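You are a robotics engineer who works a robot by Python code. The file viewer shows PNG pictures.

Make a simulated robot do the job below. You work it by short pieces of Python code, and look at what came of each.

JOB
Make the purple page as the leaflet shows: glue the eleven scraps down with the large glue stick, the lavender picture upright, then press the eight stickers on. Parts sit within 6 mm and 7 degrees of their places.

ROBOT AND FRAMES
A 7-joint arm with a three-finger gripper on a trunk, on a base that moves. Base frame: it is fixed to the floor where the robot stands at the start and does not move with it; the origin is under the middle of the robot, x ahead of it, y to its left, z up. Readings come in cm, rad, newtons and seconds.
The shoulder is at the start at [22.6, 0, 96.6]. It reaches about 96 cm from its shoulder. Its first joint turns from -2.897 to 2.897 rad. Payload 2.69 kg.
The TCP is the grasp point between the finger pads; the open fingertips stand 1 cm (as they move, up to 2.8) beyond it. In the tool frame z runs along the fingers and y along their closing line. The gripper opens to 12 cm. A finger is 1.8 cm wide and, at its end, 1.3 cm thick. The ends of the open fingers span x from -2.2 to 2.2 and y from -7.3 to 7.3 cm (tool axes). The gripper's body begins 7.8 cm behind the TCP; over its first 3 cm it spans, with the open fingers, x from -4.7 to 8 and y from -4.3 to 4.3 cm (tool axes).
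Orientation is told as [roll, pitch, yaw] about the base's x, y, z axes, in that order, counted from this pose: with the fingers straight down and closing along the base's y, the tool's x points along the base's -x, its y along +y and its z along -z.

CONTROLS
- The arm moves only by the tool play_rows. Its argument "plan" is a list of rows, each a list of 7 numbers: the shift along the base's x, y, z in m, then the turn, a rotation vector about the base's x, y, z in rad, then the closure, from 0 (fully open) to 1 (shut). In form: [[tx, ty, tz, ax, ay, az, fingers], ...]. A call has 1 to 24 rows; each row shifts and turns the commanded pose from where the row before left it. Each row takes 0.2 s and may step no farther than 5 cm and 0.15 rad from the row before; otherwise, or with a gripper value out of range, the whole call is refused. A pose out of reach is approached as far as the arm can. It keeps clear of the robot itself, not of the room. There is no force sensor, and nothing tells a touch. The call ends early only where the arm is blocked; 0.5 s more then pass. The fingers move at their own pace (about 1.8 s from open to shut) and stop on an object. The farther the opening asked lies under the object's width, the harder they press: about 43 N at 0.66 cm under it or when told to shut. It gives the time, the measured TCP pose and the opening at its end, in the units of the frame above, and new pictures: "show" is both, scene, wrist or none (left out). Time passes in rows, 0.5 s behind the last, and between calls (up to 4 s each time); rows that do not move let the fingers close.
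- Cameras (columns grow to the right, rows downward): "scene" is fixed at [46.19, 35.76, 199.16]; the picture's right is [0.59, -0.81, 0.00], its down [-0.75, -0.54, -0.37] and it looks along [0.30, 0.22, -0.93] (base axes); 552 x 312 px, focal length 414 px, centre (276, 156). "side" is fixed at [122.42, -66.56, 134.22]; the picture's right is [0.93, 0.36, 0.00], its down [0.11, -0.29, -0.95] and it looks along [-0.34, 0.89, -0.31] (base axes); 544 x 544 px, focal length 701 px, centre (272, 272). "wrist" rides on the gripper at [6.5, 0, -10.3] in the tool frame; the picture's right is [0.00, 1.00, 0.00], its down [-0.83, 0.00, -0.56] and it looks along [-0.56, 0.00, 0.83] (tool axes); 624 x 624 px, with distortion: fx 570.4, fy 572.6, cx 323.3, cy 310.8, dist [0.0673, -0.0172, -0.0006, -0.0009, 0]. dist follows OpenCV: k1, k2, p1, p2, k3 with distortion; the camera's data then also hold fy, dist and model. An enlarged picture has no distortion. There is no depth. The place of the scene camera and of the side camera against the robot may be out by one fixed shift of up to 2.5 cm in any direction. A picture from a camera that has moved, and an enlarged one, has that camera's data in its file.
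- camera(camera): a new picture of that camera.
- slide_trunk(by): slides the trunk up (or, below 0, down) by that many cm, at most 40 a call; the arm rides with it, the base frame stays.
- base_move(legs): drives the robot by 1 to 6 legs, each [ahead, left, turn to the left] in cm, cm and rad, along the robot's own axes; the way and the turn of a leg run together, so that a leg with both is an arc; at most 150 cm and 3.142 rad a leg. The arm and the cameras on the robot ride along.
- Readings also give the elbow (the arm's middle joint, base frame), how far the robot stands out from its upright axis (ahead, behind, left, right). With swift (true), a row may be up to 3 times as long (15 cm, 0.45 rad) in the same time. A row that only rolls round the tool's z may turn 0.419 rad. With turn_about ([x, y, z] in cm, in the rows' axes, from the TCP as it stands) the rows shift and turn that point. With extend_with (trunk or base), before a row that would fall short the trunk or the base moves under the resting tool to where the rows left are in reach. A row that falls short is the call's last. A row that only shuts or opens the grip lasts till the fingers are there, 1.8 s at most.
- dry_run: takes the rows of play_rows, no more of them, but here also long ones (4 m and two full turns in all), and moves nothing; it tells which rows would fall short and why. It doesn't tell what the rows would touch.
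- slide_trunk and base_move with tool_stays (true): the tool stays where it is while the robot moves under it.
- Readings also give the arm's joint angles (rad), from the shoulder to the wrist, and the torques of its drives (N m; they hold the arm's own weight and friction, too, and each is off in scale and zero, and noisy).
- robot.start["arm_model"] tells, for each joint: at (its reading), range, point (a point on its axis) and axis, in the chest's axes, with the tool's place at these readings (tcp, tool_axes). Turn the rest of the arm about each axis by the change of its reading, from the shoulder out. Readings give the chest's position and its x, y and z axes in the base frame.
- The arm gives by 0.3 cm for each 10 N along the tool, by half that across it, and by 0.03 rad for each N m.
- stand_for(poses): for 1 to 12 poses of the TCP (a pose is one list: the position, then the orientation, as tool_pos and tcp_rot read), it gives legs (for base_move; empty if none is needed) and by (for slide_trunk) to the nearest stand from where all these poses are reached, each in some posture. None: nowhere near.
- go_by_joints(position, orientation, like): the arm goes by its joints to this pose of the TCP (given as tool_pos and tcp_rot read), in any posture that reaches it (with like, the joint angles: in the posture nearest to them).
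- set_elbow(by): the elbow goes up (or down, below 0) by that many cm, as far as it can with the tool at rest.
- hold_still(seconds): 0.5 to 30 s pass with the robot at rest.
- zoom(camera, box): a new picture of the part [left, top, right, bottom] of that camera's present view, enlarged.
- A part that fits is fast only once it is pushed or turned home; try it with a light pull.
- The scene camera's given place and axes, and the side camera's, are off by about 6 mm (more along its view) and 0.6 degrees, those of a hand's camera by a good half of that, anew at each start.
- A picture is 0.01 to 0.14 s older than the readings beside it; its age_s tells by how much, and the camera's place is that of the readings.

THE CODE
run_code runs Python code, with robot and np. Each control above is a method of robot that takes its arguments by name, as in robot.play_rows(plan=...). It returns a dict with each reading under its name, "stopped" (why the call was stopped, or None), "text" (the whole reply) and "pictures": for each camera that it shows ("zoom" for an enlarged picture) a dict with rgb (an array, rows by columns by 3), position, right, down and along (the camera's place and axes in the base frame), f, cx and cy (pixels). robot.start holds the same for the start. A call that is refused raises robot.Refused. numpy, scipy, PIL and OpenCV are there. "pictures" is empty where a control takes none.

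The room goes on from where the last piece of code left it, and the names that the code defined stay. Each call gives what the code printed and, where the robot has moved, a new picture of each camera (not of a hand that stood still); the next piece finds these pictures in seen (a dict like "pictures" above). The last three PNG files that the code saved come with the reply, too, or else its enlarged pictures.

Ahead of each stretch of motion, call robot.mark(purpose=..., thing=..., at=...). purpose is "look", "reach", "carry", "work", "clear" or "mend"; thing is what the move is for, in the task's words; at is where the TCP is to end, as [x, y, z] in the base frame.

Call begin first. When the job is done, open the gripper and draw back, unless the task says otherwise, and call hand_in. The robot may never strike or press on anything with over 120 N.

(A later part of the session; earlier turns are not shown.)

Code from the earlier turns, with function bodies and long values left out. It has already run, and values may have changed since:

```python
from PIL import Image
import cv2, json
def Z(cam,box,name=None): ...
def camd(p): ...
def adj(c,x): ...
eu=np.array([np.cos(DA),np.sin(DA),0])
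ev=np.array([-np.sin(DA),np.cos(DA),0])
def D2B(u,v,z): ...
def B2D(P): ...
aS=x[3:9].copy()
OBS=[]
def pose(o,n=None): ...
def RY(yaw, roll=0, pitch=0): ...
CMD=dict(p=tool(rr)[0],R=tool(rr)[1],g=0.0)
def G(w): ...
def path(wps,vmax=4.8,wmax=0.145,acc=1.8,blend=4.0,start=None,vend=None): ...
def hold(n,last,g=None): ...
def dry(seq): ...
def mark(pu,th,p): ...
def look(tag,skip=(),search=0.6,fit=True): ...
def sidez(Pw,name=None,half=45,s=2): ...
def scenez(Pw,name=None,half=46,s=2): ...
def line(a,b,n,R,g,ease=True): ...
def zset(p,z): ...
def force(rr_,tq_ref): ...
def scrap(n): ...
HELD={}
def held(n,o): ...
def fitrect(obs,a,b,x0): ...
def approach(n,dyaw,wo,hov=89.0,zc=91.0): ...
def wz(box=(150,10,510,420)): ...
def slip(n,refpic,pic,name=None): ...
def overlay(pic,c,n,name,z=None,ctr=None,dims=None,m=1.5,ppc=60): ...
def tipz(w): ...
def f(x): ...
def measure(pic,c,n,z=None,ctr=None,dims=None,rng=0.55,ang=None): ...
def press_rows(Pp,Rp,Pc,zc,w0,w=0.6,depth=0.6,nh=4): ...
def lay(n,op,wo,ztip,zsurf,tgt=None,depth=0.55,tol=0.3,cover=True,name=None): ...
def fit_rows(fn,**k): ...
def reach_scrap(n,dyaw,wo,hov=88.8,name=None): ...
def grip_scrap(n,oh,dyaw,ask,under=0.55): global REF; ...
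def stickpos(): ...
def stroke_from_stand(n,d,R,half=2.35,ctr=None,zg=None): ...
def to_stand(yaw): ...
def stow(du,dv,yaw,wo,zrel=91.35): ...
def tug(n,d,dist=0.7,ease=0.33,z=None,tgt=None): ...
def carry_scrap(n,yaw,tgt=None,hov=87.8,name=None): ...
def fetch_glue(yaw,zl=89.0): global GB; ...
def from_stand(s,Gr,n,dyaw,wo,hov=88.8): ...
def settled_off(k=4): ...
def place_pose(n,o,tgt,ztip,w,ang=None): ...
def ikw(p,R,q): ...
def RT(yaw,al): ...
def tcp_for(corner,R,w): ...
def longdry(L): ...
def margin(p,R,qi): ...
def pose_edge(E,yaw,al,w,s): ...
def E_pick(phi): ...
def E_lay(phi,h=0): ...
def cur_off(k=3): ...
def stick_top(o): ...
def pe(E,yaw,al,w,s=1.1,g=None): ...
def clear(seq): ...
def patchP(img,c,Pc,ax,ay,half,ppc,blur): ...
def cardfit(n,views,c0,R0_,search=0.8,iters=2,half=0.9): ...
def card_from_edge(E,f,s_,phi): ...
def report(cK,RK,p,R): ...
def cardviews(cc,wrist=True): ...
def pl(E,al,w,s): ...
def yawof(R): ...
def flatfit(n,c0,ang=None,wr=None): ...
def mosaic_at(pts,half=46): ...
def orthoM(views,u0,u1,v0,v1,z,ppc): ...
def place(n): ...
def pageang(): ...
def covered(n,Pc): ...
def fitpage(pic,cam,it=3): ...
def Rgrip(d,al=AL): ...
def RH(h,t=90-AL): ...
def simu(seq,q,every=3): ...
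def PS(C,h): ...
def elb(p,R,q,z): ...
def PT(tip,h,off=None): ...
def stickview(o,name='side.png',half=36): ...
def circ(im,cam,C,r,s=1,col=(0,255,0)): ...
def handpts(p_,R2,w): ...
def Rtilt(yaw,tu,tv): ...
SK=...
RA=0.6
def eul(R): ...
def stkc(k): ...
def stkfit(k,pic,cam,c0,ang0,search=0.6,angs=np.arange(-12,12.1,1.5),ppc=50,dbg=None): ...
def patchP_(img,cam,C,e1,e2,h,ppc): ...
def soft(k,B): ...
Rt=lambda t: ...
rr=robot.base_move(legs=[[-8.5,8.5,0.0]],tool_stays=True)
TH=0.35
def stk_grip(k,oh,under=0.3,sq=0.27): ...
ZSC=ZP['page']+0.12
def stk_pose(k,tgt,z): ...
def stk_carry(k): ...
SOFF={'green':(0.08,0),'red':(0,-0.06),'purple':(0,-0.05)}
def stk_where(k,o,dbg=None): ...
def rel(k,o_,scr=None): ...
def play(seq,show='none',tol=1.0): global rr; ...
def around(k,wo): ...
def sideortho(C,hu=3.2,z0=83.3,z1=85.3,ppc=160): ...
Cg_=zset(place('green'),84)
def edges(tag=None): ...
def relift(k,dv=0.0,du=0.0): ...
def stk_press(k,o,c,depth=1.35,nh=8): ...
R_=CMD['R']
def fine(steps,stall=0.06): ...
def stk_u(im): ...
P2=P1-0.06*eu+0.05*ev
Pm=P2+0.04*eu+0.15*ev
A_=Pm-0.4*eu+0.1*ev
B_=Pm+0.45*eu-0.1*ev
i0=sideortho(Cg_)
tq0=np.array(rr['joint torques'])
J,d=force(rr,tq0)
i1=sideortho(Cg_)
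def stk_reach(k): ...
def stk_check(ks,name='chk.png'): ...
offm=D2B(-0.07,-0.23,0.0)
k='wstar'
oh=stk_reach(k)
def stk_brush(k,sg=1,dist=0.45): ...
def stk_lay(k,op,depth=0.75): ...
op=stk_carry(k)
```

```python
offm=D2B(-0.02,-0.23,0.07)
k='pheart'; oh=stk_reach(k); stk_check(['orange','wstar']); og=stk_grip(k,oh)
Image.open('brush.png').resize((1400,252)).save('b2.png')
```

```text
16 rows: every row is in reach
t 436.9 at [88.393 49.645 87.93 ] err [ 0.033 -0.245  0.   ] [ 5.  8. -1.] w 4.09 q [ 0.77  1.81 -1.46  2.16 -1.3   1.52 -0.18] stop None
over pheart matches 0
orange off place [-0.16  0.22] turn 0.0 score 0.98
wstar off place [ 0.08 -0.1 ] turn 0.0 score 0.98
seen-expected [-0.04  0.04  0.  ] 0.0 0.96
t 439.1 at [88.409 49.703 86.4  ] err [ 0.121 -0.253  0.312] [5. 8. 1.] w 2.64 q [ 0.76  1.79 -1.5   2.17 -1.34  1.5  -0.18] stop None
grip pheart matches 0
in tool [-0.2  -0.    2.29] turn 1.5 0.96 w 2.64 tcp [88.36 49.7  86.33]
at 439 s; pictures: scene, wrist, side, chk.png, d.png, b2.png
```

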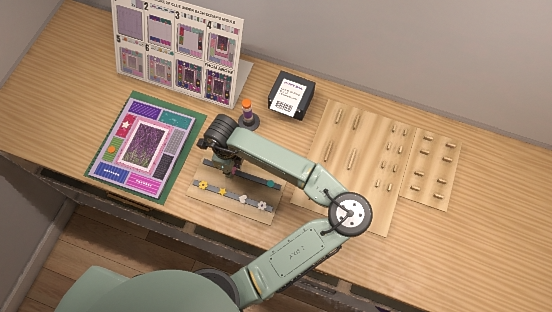

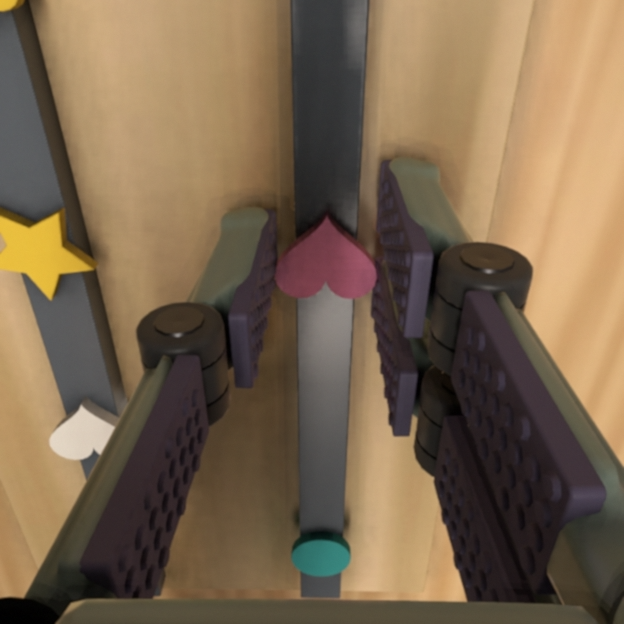

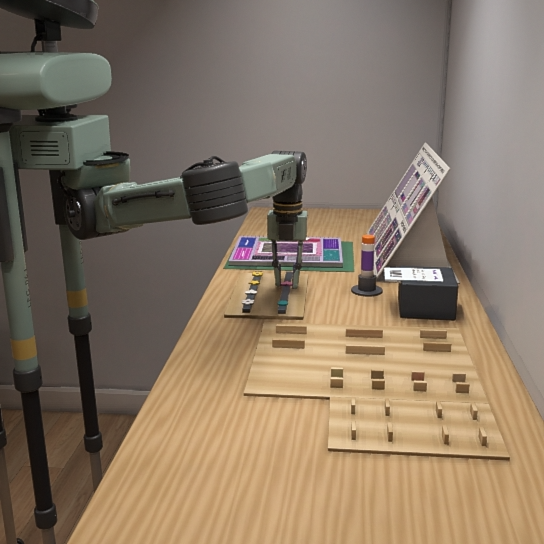

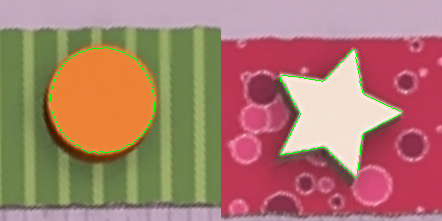

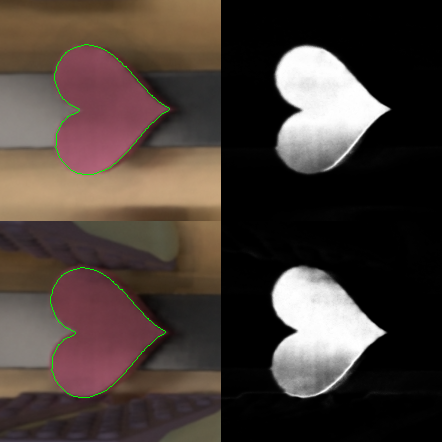

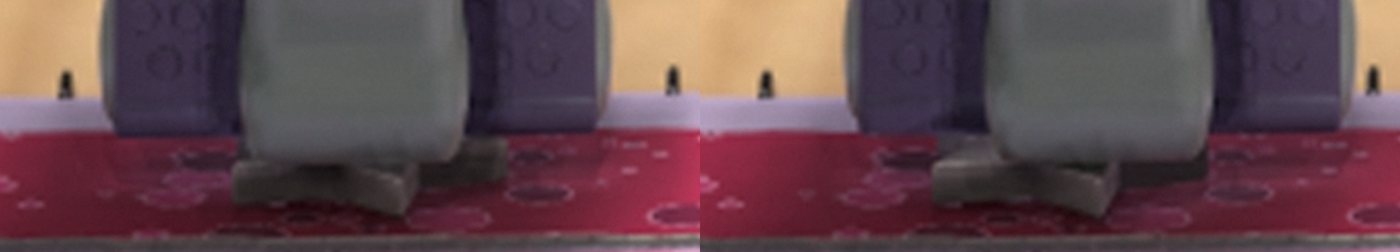

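```python
op=stk_carry(k); o=stk_lay(k,op); stk_brush(k); Image.open('brush.png').resize((1400,252)).save('b2.png')
```

```text
16 rows: every row is in reach
t 442.8 at [97.682 73.064 87.68 ] err [ 0.154 -0.273  0.25 ] [-6.  7.  2.] w 2.64 q [ 0.03  1.71 -1.53  1.41 -1.43  1.64 -1.77] stop None
pheart over page matches 0
in hand moved [0.08 0.   0.  ] turn -1.5 0.92 off [ 0.12 -0.24  0.23]
t 444.2 at [97.528 73.033 86.67 ] err [ 0.073 -0.309  0.304] [-5.  2. -0.] w 3.7 q [ 0.03  1.7  -1.54  1.42 -1.44  1.62 -1.76] stop None
pheart set matches 0
pheart off place [-0.02 -0.08] turn -1.5 score 0.99
t 446.3 at [97.663 73.111 86.7  ] err [ 0.06  -0.2    0.989] [-1. -0. -2.] w 0.02 q [ 0.03  1.7  -1.54  1.41 -1.45  1.62 -1.76] stop None
press N 12.9
pheart pressed matches 0
t 447.3 at [98.073 73.092 86.78 ] err [ 0.019 -0.219  0.209] [-5.  3. -1.] w 0.02 q [ 0.03  1.7  -1.54  1.4  -1.44  1.63 -1.78] stop None
brush F [-0.2  0.  -1.4] fingers moved 0.34 sticker moved -0.01
at 447 s; pictures: scene, wrist, side, d.png, b2.png
```

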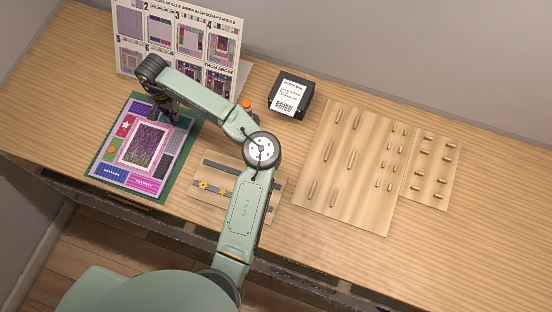

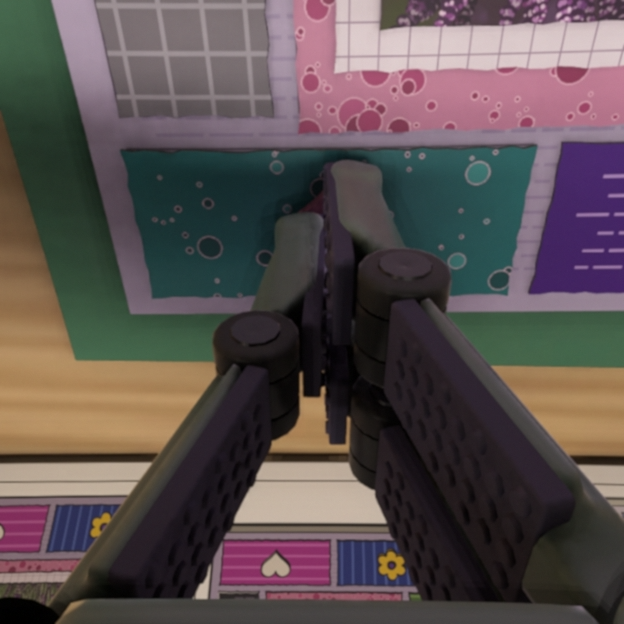

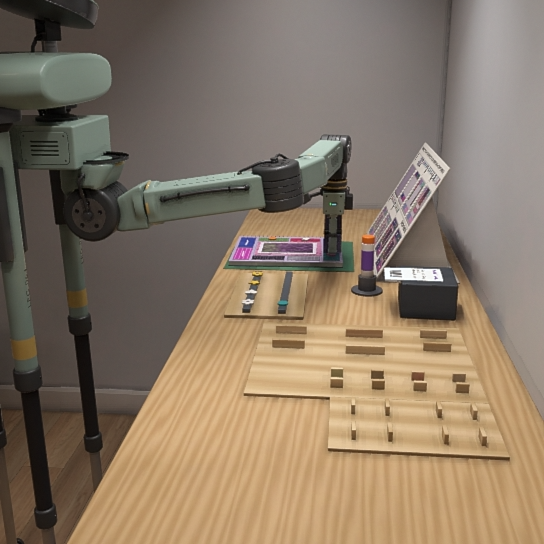

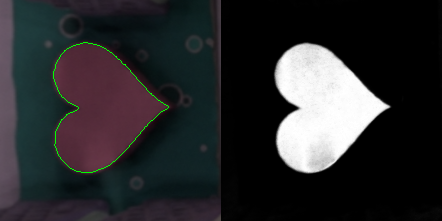

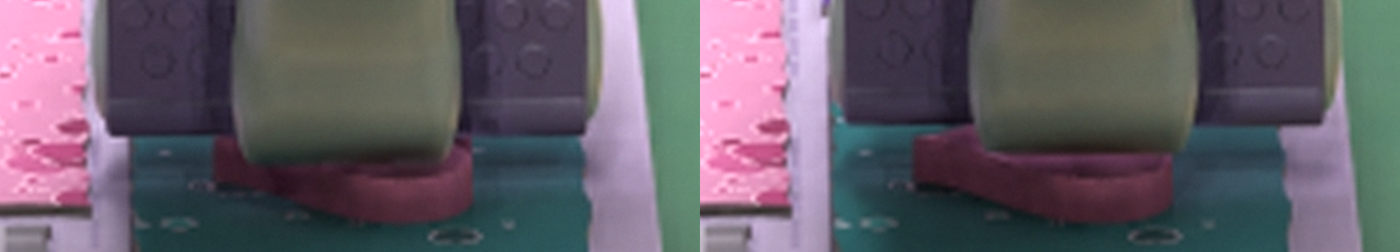

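```python
def upd_off():
    global offm
    L=[pose(o_)[0]-o_['cmd'][0] for o_ in OBS if 'cmd' in o_ and ('over' in o_['tag'] or o_['tag'].endswith(' set'))][-3:]
    offm=np.average(L,0,weights=[1,2,3]); print('offm',B2D(offm).round(2))
def stk_brush(k,sg=1,dist=0.45,zb=None):
    P=CMD['p'].copy(); R_=CMD['R']; C=zset(place(SK[k]['on']),84); tq0=SK[k]['tq0']
    if zb is None:
        J,d=force(rr,tq0); F=-(J[1:4,2]@d[1:4])/(J[1:4,2]@J[1:4,2]); zb=P[2]+F/17.5-0.17
    i0=sideortho(C,z0=83.0)
    mark('work','try the %s with a light pull'%SK[k]['name'],zset(P+sg*dist*eu,zb))
    play([(zset(P,zb-0.02),R_,1.0)]+line(zset(P,zb),zset(P+sg*dist*eu,zb),3,R_,1.0)); J,d=force(rr,tq0); i1=sideortho(C,z0=83.0)
    def shift(r0,r1,c0,c1):
        s=cv2.matchTemplate(i1[r0:r1,c0-100:c1+100].astype(np.float32),i0[r0:r1,c0:c1].astype(np.float32),cv2.TM_SQDIFF); return (s.argmin()-100)/160
    sh=shift(262,318,330,694); print('brush F',B2D(-np.linalg.lstsq(J[:6],d[:6],rcond=None)[0]).round(1),'fingers moved %.2f sticker moved %.2f'%(shift(20,140,260,760),sh))
    Image.fromarray(np.clip(1.4*np.hstack([i0,i1]),0,255).astype(np.uint8)).resize((1400,252)).save('b2.png')
    if abs(sh)>0.05: raise RuntimeError('loose?')
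stk_brush(k,sg=-1,zb=CMD['p'][2]-0.27)
upd_off(); k='wflower'; oh=stk_reach(k); stk_check(['wstar','pheart']); upd_off(); og=stk_grip(k,oh)
```

```text
t 448.5 at [97.899 73.139 86.65 ] err [ 0.296 -0.172  0.349] [-2. -1. -3.] w 0.02 q [ 0.03  1.7  -1.54  1.41 -1.44  1.62 -1.77] stop None
brush F [2.5 0.1 2.7] fingers moved -0.18 sticker moved 0.00
offm [ 0.08 -0.27  0.2 ]
15 rows: every row is in reach
t 451.7 at [81.323 36.951 87.98 ] err [ 0.107 -0.396  0.181] [4. 4. 3.] w 3.85 q [ 1.24  1.76 -1.34  2.45 -1.26  1.56 -0.36] stop None
over wflower matches 1
wstar off place [ 0.08 -0.1 ] turn 0.0 score 0.98
pheart off place [-0.02 -0.06] turn -1.5 score 0.99
offm [ 0.11 -0.35  0.21]
seen-expected [ 0.04 -0.04  0.  ] 0.0 0.95
t 453.7 at [81.322 37.138 86.03 ] err [ 0.096 -0.323  0.072] [5. 6. 5.] w 2.44 q [ 1.24  1.75 -1.4   2.47 -1.32  1.54 -0.35] stop None
grip wflower matches 0
in tool [-0.09 -0.01  2.06] turn 0.0 0.86 w 2.44 tcp [81.34 37.14 86.1 ]
at 454 s; pictures: scene, wrist, side, b2.png, chk.png, d.png
```

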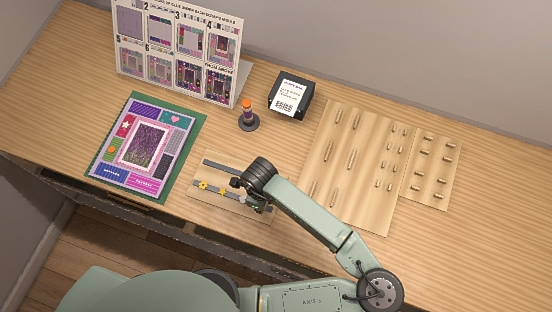

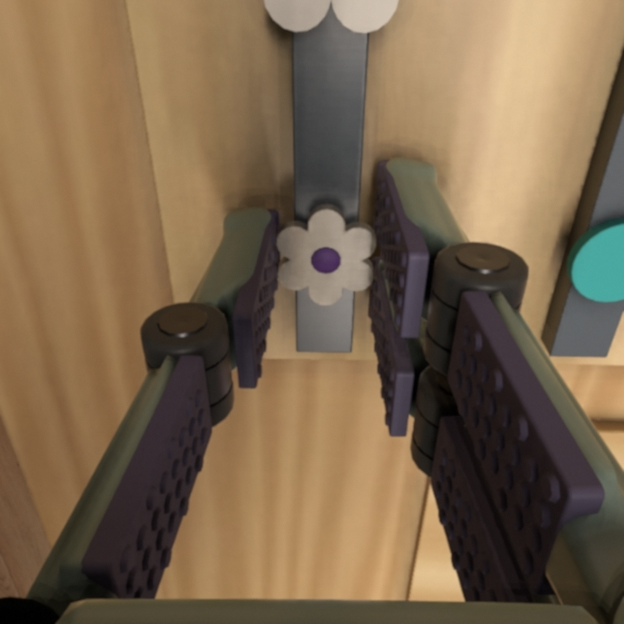

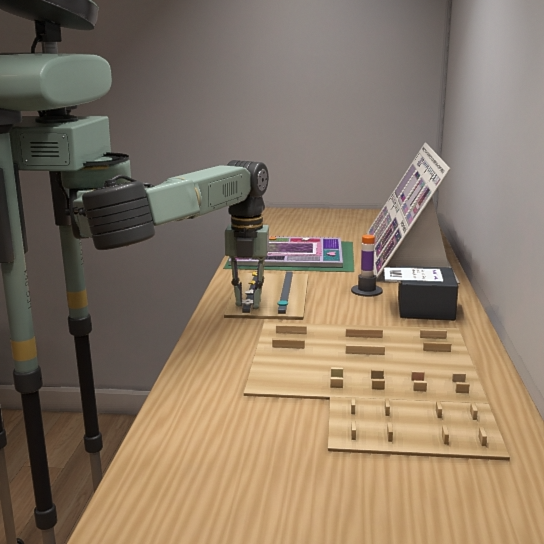

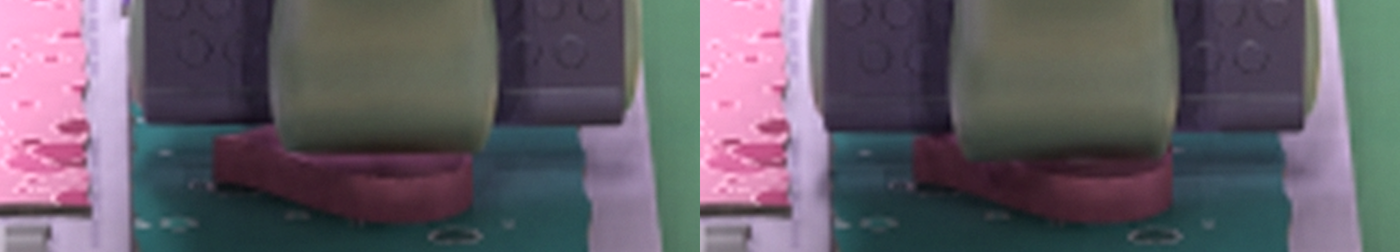

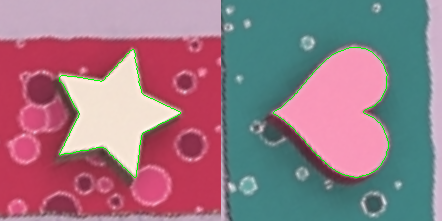

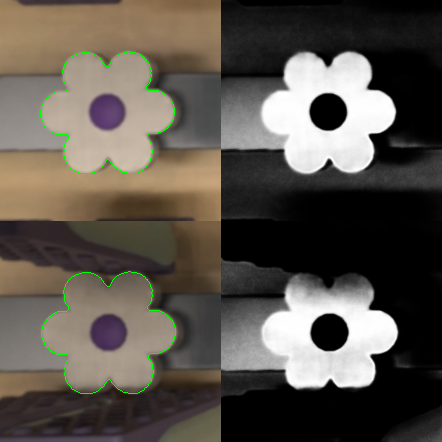

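```python
oo=[o_ for o_ in OBS if o_['tag']=='fallen stick lifted'][0]['pic']['rgb']
a=cv2.resize(oo[380:600,240:440][::-1,::-1],None,fx=4,fy=4,interpolation=cv2.INTER_CUBIC)
z=Z('scene',[208,66,232,104]); src=z['rgb']
Image.fromarray(np.hstack([a,cv2.resize(src,(int(src.shape[1]*880/src.shape[0]),880),interpolation=cv2.INTER_CUBIC)[:,300:1300]])).save('leaf.png')
```

```text
at 454 s; pictures: leaf.png
```

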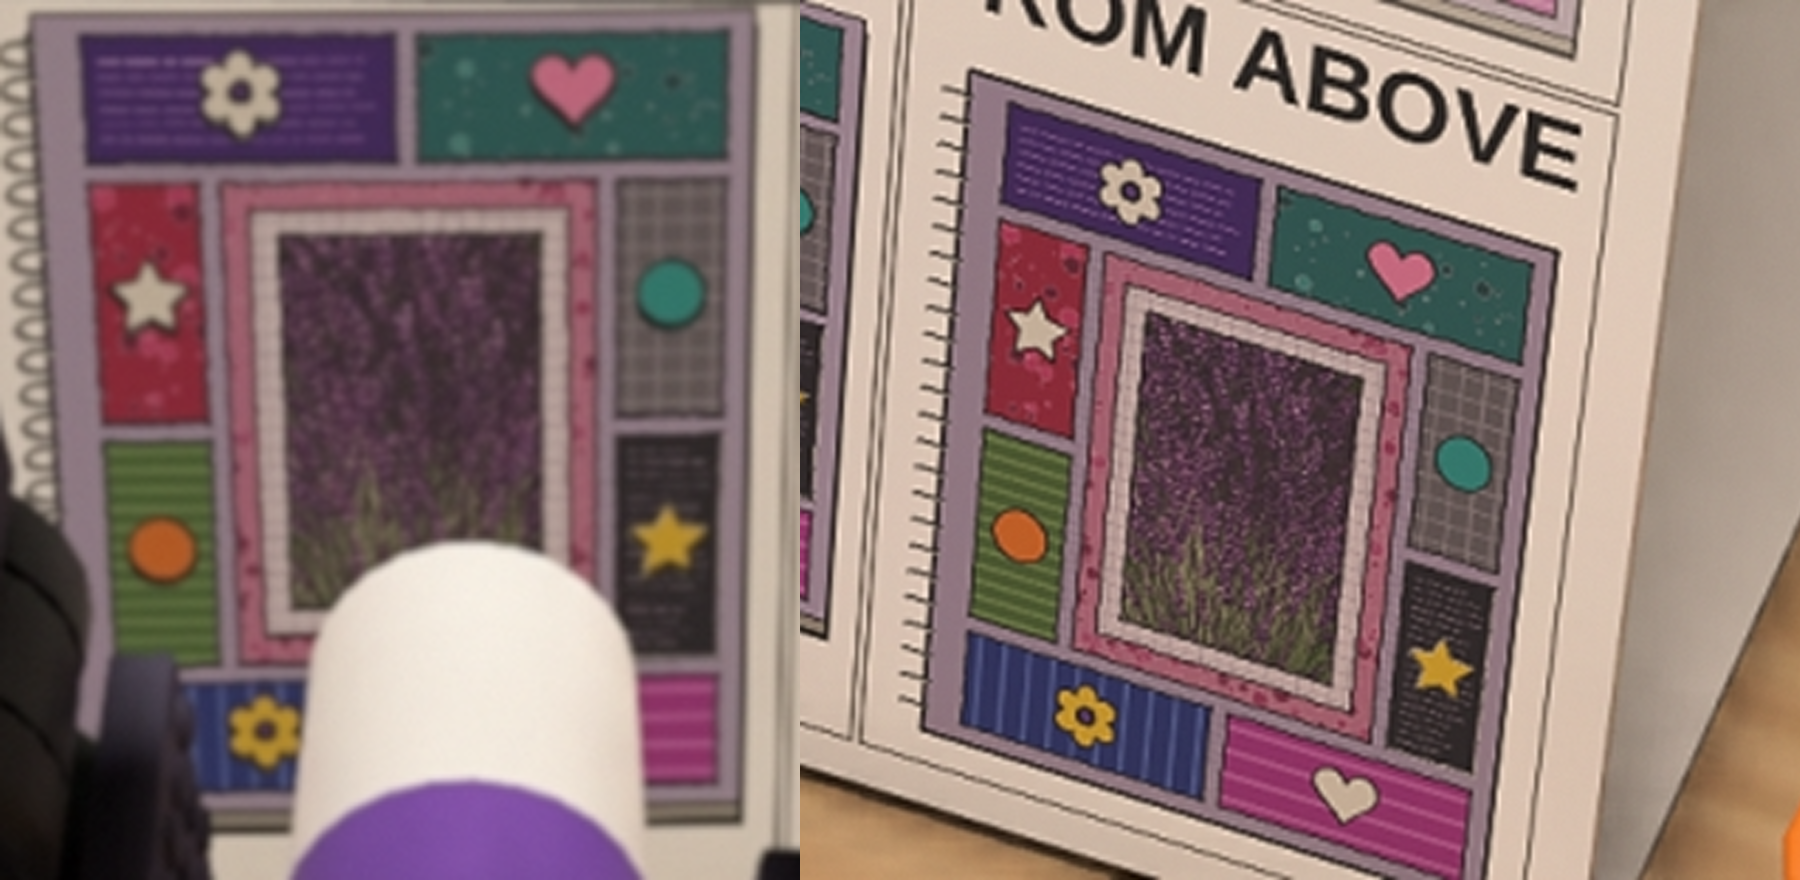

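```python
op=stk_carry(k); upd_off(); o=stk_lay(k,op); stk_brush(k,sg=-1)
```

```text
16 rows: every row is in reach
t 457.3 at [97.374 83.878 87.48 ] err [ 0.142 -0.172  0.189] [-8.  5.  1.] w 2.44 q [-0.3   1.71 -1.58  1.   -1.44  1.65 -1.87] stop None
wflower over page matches 0
in hand moved [0.06 0.02 0.  ] turn 0.0 0.84 off [ 0.12 -0.23  0.2 ]
offm [ 0.11 -0.3   0.2 ]
t 458.8 at [97.447 83.651 86.44 ] err [ 0.224 -0.268  0.138] [-5.  5.  2.] w 3.54 q [-0.3   1.7  -1.58  1.02 -1.45  1.63 -1.86] stop None
wflower set matches 0
wflower off place [ 0.02 -0.1 ] turn 0.0 score 0.98
t 460.9 at [97.32  83.717 86.7  ] err [ 0.097 -0.176  1.042] [4. 3. 4.] w 0.0 q [-0.29  1.7  -1.58  1.03 -1.45  1.63 -1.86] stop None
press N 13.2
wflower pressed matches 0
t 462.0 at [96.923 83.556 86.61 ] err [ 0.15  -0.337  0.369] [-2.  0. -1.] w 0.0 q [-0.29  1.7  -1.58  1.05 -1.45  1.63 -1.85] stop None
brush F [2.3 0.2 3.5] fingers moved -0.28 sticker moved 0.00
at 462 s; pictures: scene, wrist, side, d.png, b2.png
```

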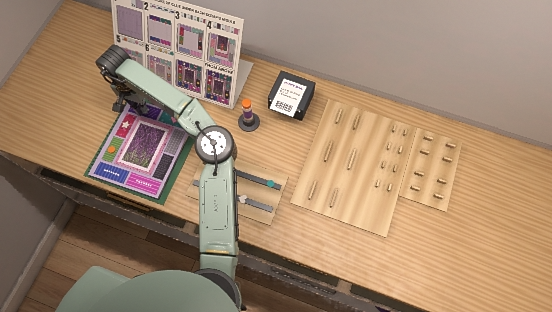

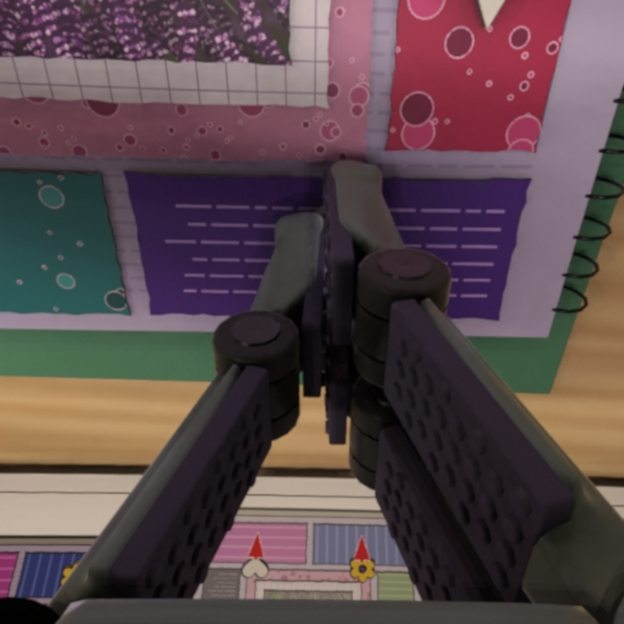

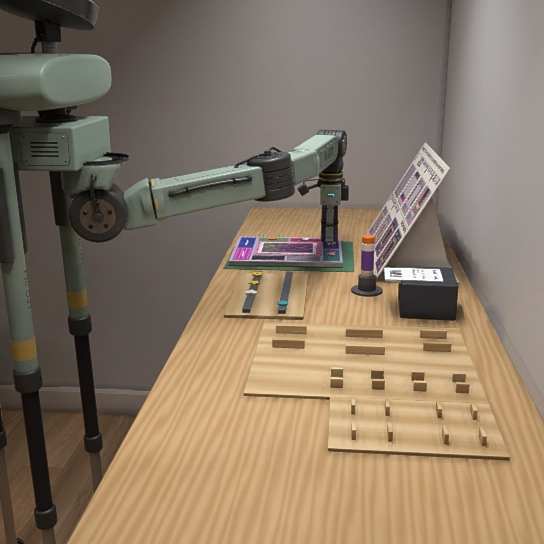

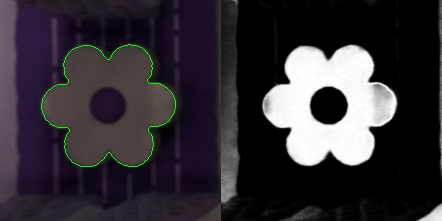

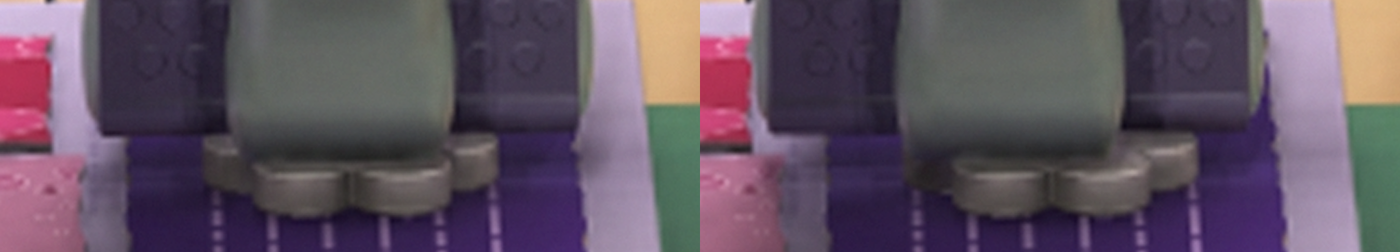

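```python
upd_off(); k='wheart'; oh=stk_reach(k); stk_check(['orange','wstar','pheart','wflower']); upd_off(); og=stk_grip(k,oh)
```

```text
offm [ 0.17 -0.29  0.19]
16 rows: every row is in reach
t 465.6 at [81.076 43.477 88.06 ] err [ 0.009 -0.196  0.255] [5. 9. 2.] w 4.09 q [ 1.03  1.8  -1.36  2.43 -1.26  1.52 -0.17] stop None
over wheart matches 0
orange off place [-0.16  0.22] turn 0.0 score 0.98
wstar off place [ 0.08 -0.1 ] turn 0.0 score 0.98
pheart off place [-0.02 -0.06] turn -1.5 score 0.99
wflower off place [-0.02 -0.06] turn 0.0 score 0.99
offm [ 0.1  -0.23  0.25]
seen-expected [-0.04  0.08  0.  ] 0.0 0.92
t 467.7 at [81.341 43.498 86.32 ] err [ 0.157 -0.142  0.421] [3. 2. 1.] w 2.67 q [ 1.02  1.78 -1.42  2.44 -1.32  1.5  -0.16] stop None
grip wheart matches 0
in tool [-0.25  0.02  2.26] turn 1.5 0.85 w 2.67 tcp [81.36 43.4  86.3 ]
at 468 s; pictures: scene, wrist, side, chk.png, d.png
```

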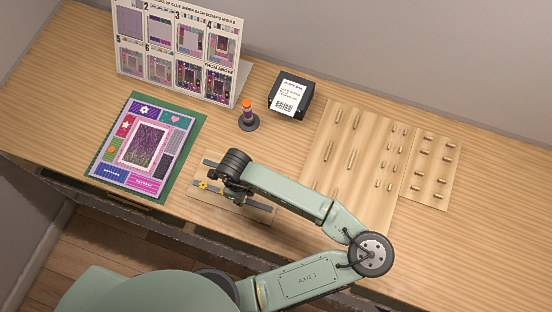

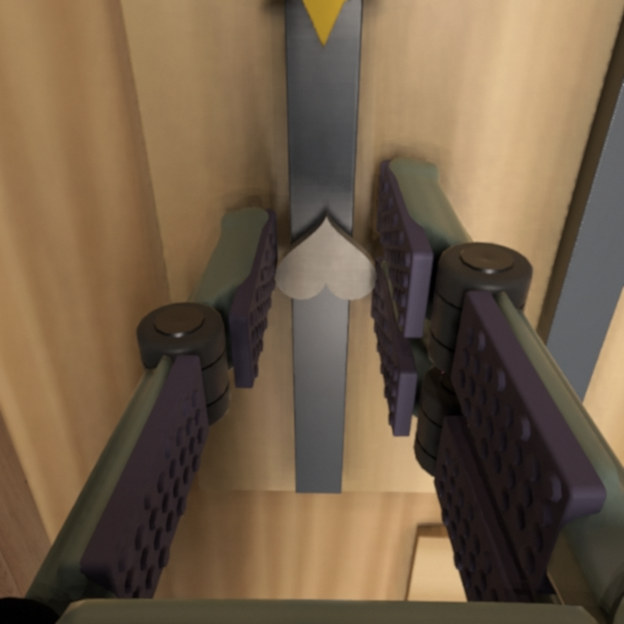

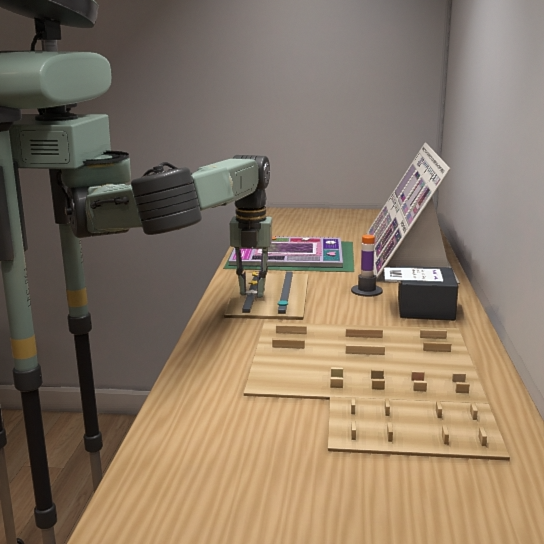

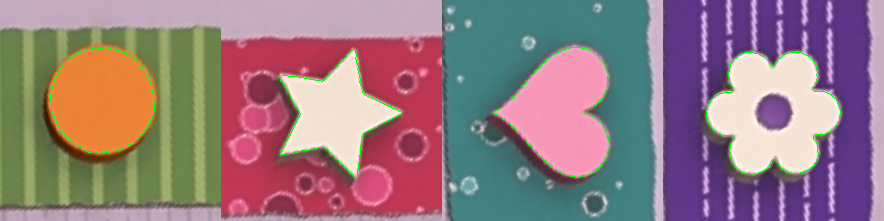

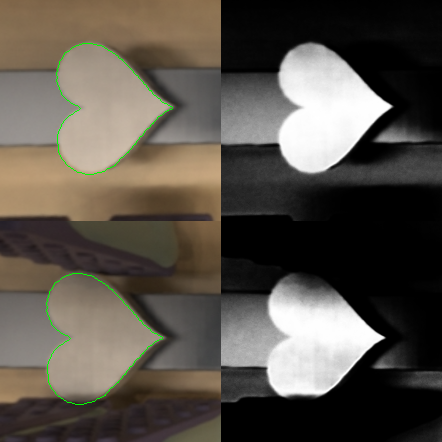

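```python
HELD[k]['R']=pose(og)[1].T@RY(RA+0.3)
op=stk_carry(k); upd_off(); o=stk_lay(k,op); stk_brush(k,sg=1)
```

```text
16 rows: every row is in reach
t 471.3 at [75.231 72.477 87.53 ] err [ 0.268 -0.238  0.275] [-2.  7.  1.] w 2.67 q [ 0.04  1.76 -1.47  2.04 -1.35  1.57 -1.17] stop None
wheart over page matches 0
in hand moved [0.16 0.01 0.  ] turn -1.5 0.88 off [ 0.25 -0.24  0.29]
offm [ 0.17 -0.23  0.28]
t 472.8 at [75.015 72.557 86.55 ] err [ 0.161 -0.164  0.317] [-2.  7.  1.] w 3.71 q [ 0.04  1.74 -1.49  2.04 -1.37  1.56 -1.16] stop None
wheart set matches 0
wheart off place [-0.22  0.04] turn 0.0 score 0.92
t 474.9 at [75.092 72.422 86.58 ] err [ 0.122 -0.298  1.041] [2. 4. 2.] w 0.0 q [ 0.04  1.74 -1.49  2.04 -1.38  1.56 -1.16] stop None
press N 16.9
wheart pressed matches 0
t 476.0 at [75.454 72.458 86.62 ] err [ 0.034 -0.262  0.283] [-2.  8.  1.] w 0.0 q [ 0.04  1.74 -1.49  2.03 -1.37  1.56 -1.18] stop None
brush F [-1.2  0.6  2.2] fingers moved 0.30 sticker moved -0.01
at 476 s; pictures: scene, wrist, side, d.png, b2.png
```

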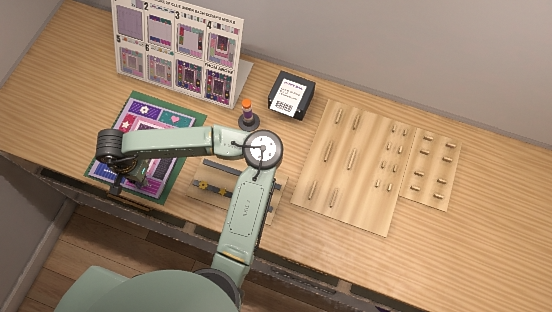

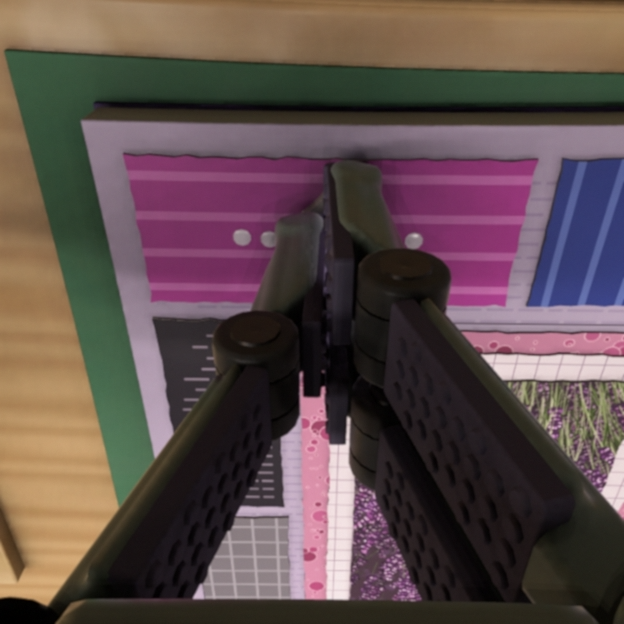

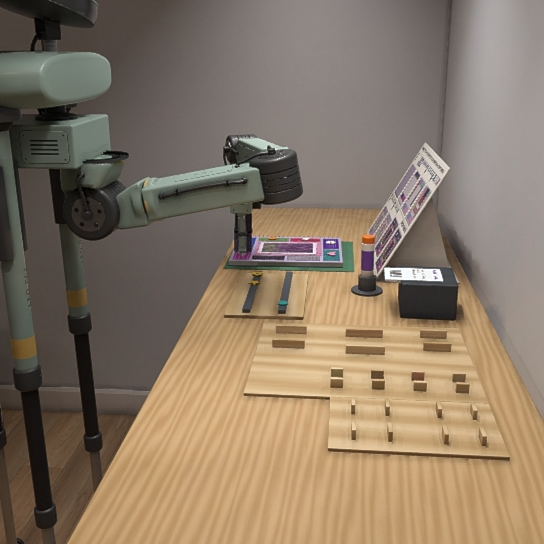

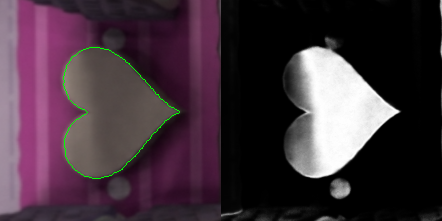

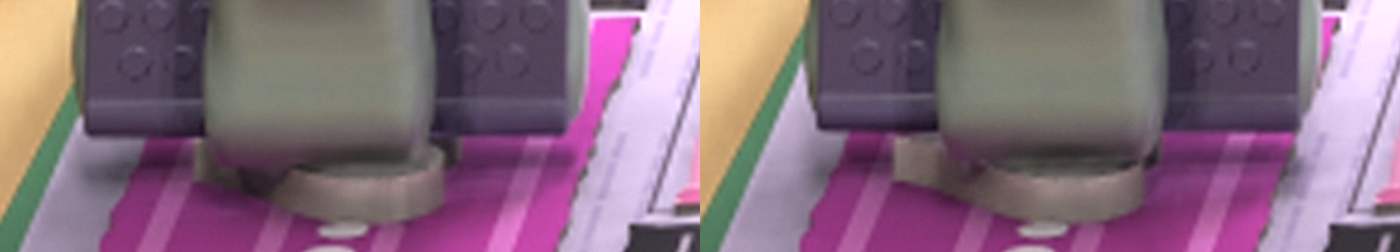

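```python
upd_off(); k='yflower'; oh=stk_reach(k); stk_check(['wheart']); upd_off(); og=stk_grip(k,oh)
```

```text
offm [ 0.15 -0.19  0.32]
16 rows: every row is in reach
t 479.5 at [80.912 55.611 88.02 ] err [-0.018 -0.24   0.343] [6. 8. 5.] w 3.86 q [ 0.61  1.88 -1.45  2.29 -1.25  1.45  0.09] stop None
over yflower matches 1
wheart off place [-0.2  -0.04] turn 0.0 score 0.97
offm [ 0.09 -0.25  0.34]
seen-expected [-0.04 -0.02  0.  ] 0.0 0.92
t 481.7 at [81.233 55.761 86.11 ] err [ 0.21  -0.188  0.299] [6. 8. 5.] w 2.46 q [ 0.6   1.86 -1.5   2.3  -1.3   1.43  0.09] stop None
grip yflower matches 0
in tool [-0.   0.   2.1] turn 1.5 0.83 w 2.46 tcp [81.17 55.77 86.14]
at 482 s; pictures: scene, wrist, side, chk.png, d.png
```

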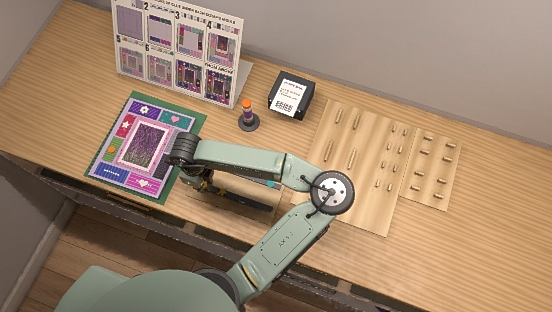

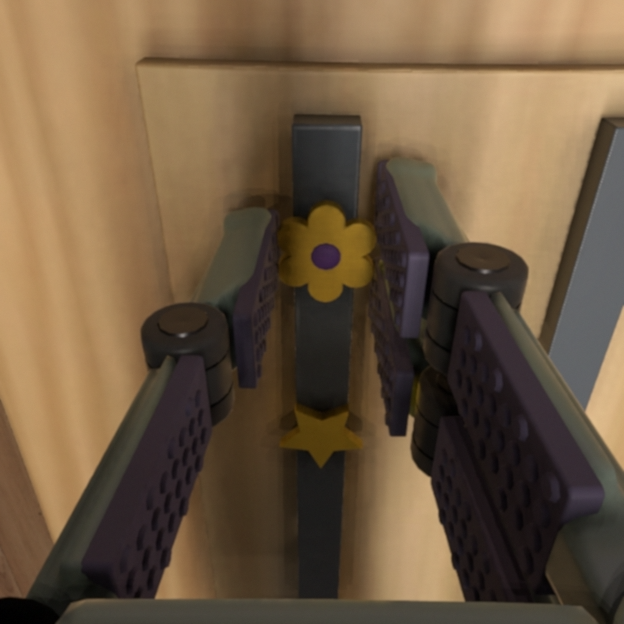

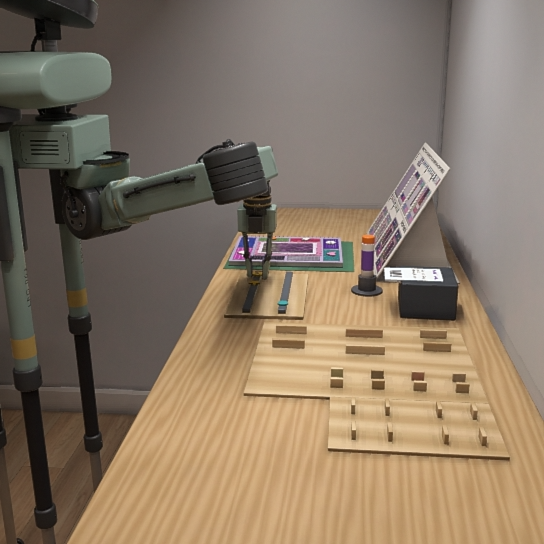

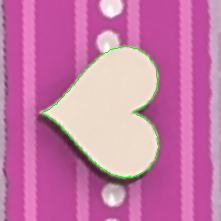

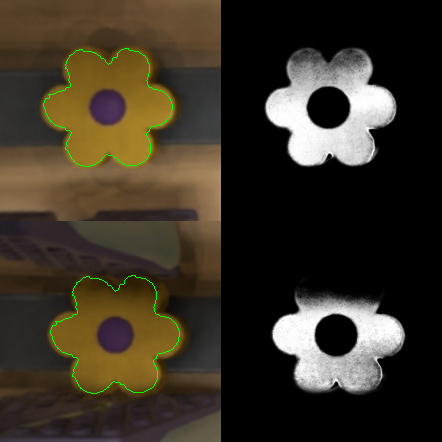

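```python
SK['yflower']['mask']=SK['wflower']['mask']; SK['ystar']['mask']=SK['wstar']['mask']
HELD[k]['R']=pose(og)[1].T@RY(RA+0.3); HELD[k]['c'][0]+=0.04
op=stk_carry(k); upd_off(); o=stk_lay(k,op); stk_brush(k,sg=1)
```

```text
16 rows: every row is in reach
t 485.2 at [75.165 83.112 87.62 ] err [ 0.177 -0.245  0.464] [-4. -1.  1.] w 2.46 q [-0.25  1.76 -1.54  1.7  -1.38  1.58 -1.23] stop None
yflower over page matches 0
in hand moved [ 0.02 -0.02  0.  ] turn 0.0 0.85 off [ 0.15 -0.24  0.44]
offm [ 0.1  -0.25  0.4 ]
t 486.7 at [75.082 82.958 86.57 ] err [ 0.13  -0.395  0.483] [-1. -0.  2.] w 3.54 q [-0.25  1.75 -1.55  1.7  -1.39  1.57 -1.22] stop None
yflower set matches 0
yflower off place [ 0.   -0.08] turn 0.0 score 0.90
t 488.8 at [74.903 83.215 86.65 ] err [ 0.004 -0.152  1.224] [0. 2. 2.] w 0.02 q [-0.26  1.75 -1.55  1.7  -1.39  1.57 -1.22] stop None
press N 13.8
yflower pressed matches 0
t 489.9 at [75.245 83.1   86.74 ] err [-0.104 -0.267  0.697] [-4.  8.  4.] w 0.02 q [-0.25  1.75 -1.55  1.69 -1.38  1.57 -1.24] stop None
brush F [-2.7  3.2  3.6] fingers moved 0.23 sticker moved 0.01
at 490 s; pictures: scene, wrist, side, d.png, b2.png
```

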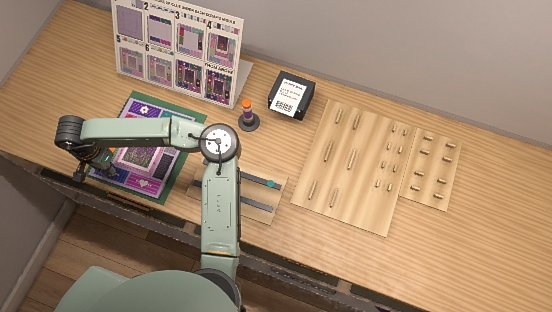

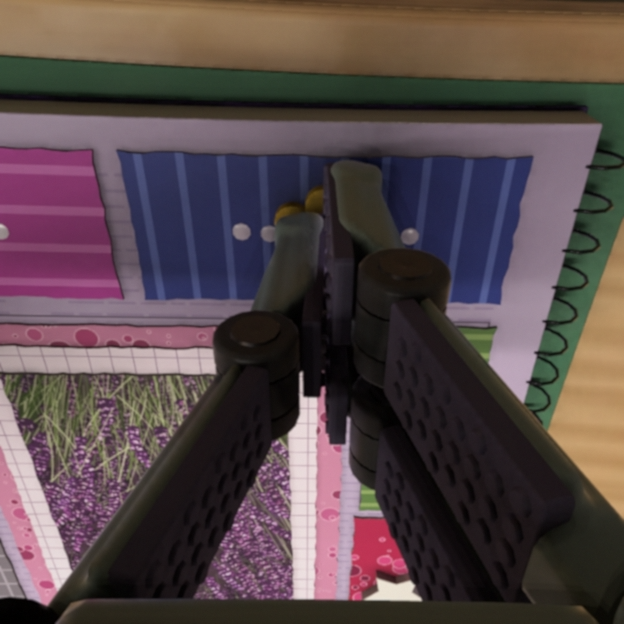

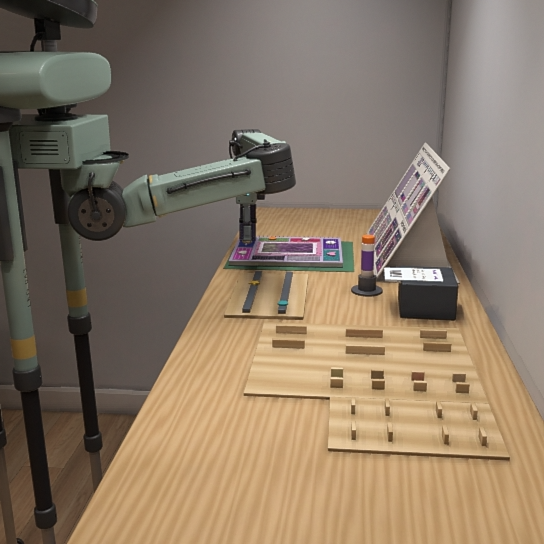

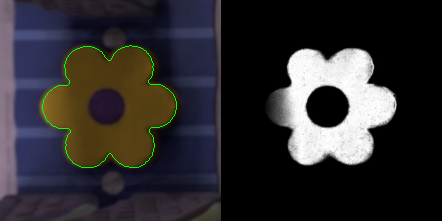

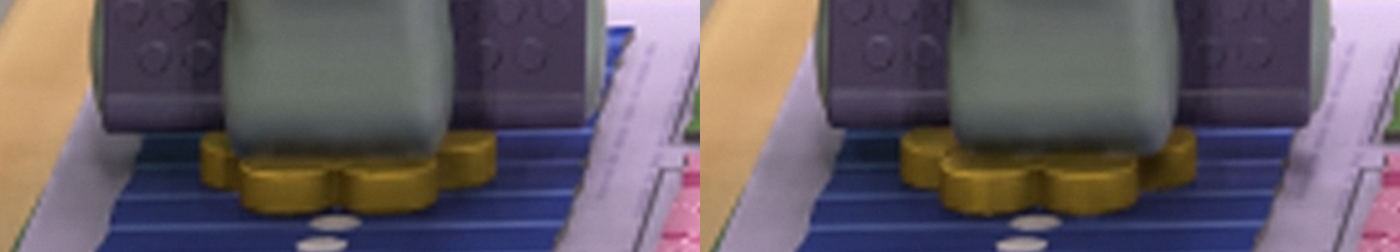

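```python
upd_off(); k='ystar'; SK[k]['dx']=0.17; oh=stk_reach(k); stk_check(['wheart','yflower']); upd_off(); og=stk_grip(k,oh,under=0.35)
```

```text
offm [ 0.13 -0.3   0.43]
16 rows: every row is in reach
t 493.5 at [81.053 49.683 87.99 ] err [ 0.039 -0.247  0.424] [6. 4. 1.] w 3.99 q [ 0.81  1.85 -1.41  2.38 -1.26  1.48 -0.02] stop None
over ystar matches 0
wheart off place [-0.2  -0.04] turn 0.0 score 0.97
yflower off place [-0.04 -0.02] turn 0.0 score 0.85
offm [ 0.09 -0.27  0.46]
seen-expected [-0.1   0.04  0.  ] 0.0 0.93
t 495.4 at [81.145 49.793 86.01 ] err [ 0.135 -0.111  0.353] [4. 2. 3.] w 2.65 q [ 0.8   1.83 -1.46  2.39 -1.31  1.45 -0.01] stop None
grip ystar matches 0
in tool [-0.21 -0.02  2.04] turn 0.0 0.91 w 2.65 tcp [81.12 49.74 86.08]
at 495 s; pictures: scene, wrist, side, chk.png, d.png
```

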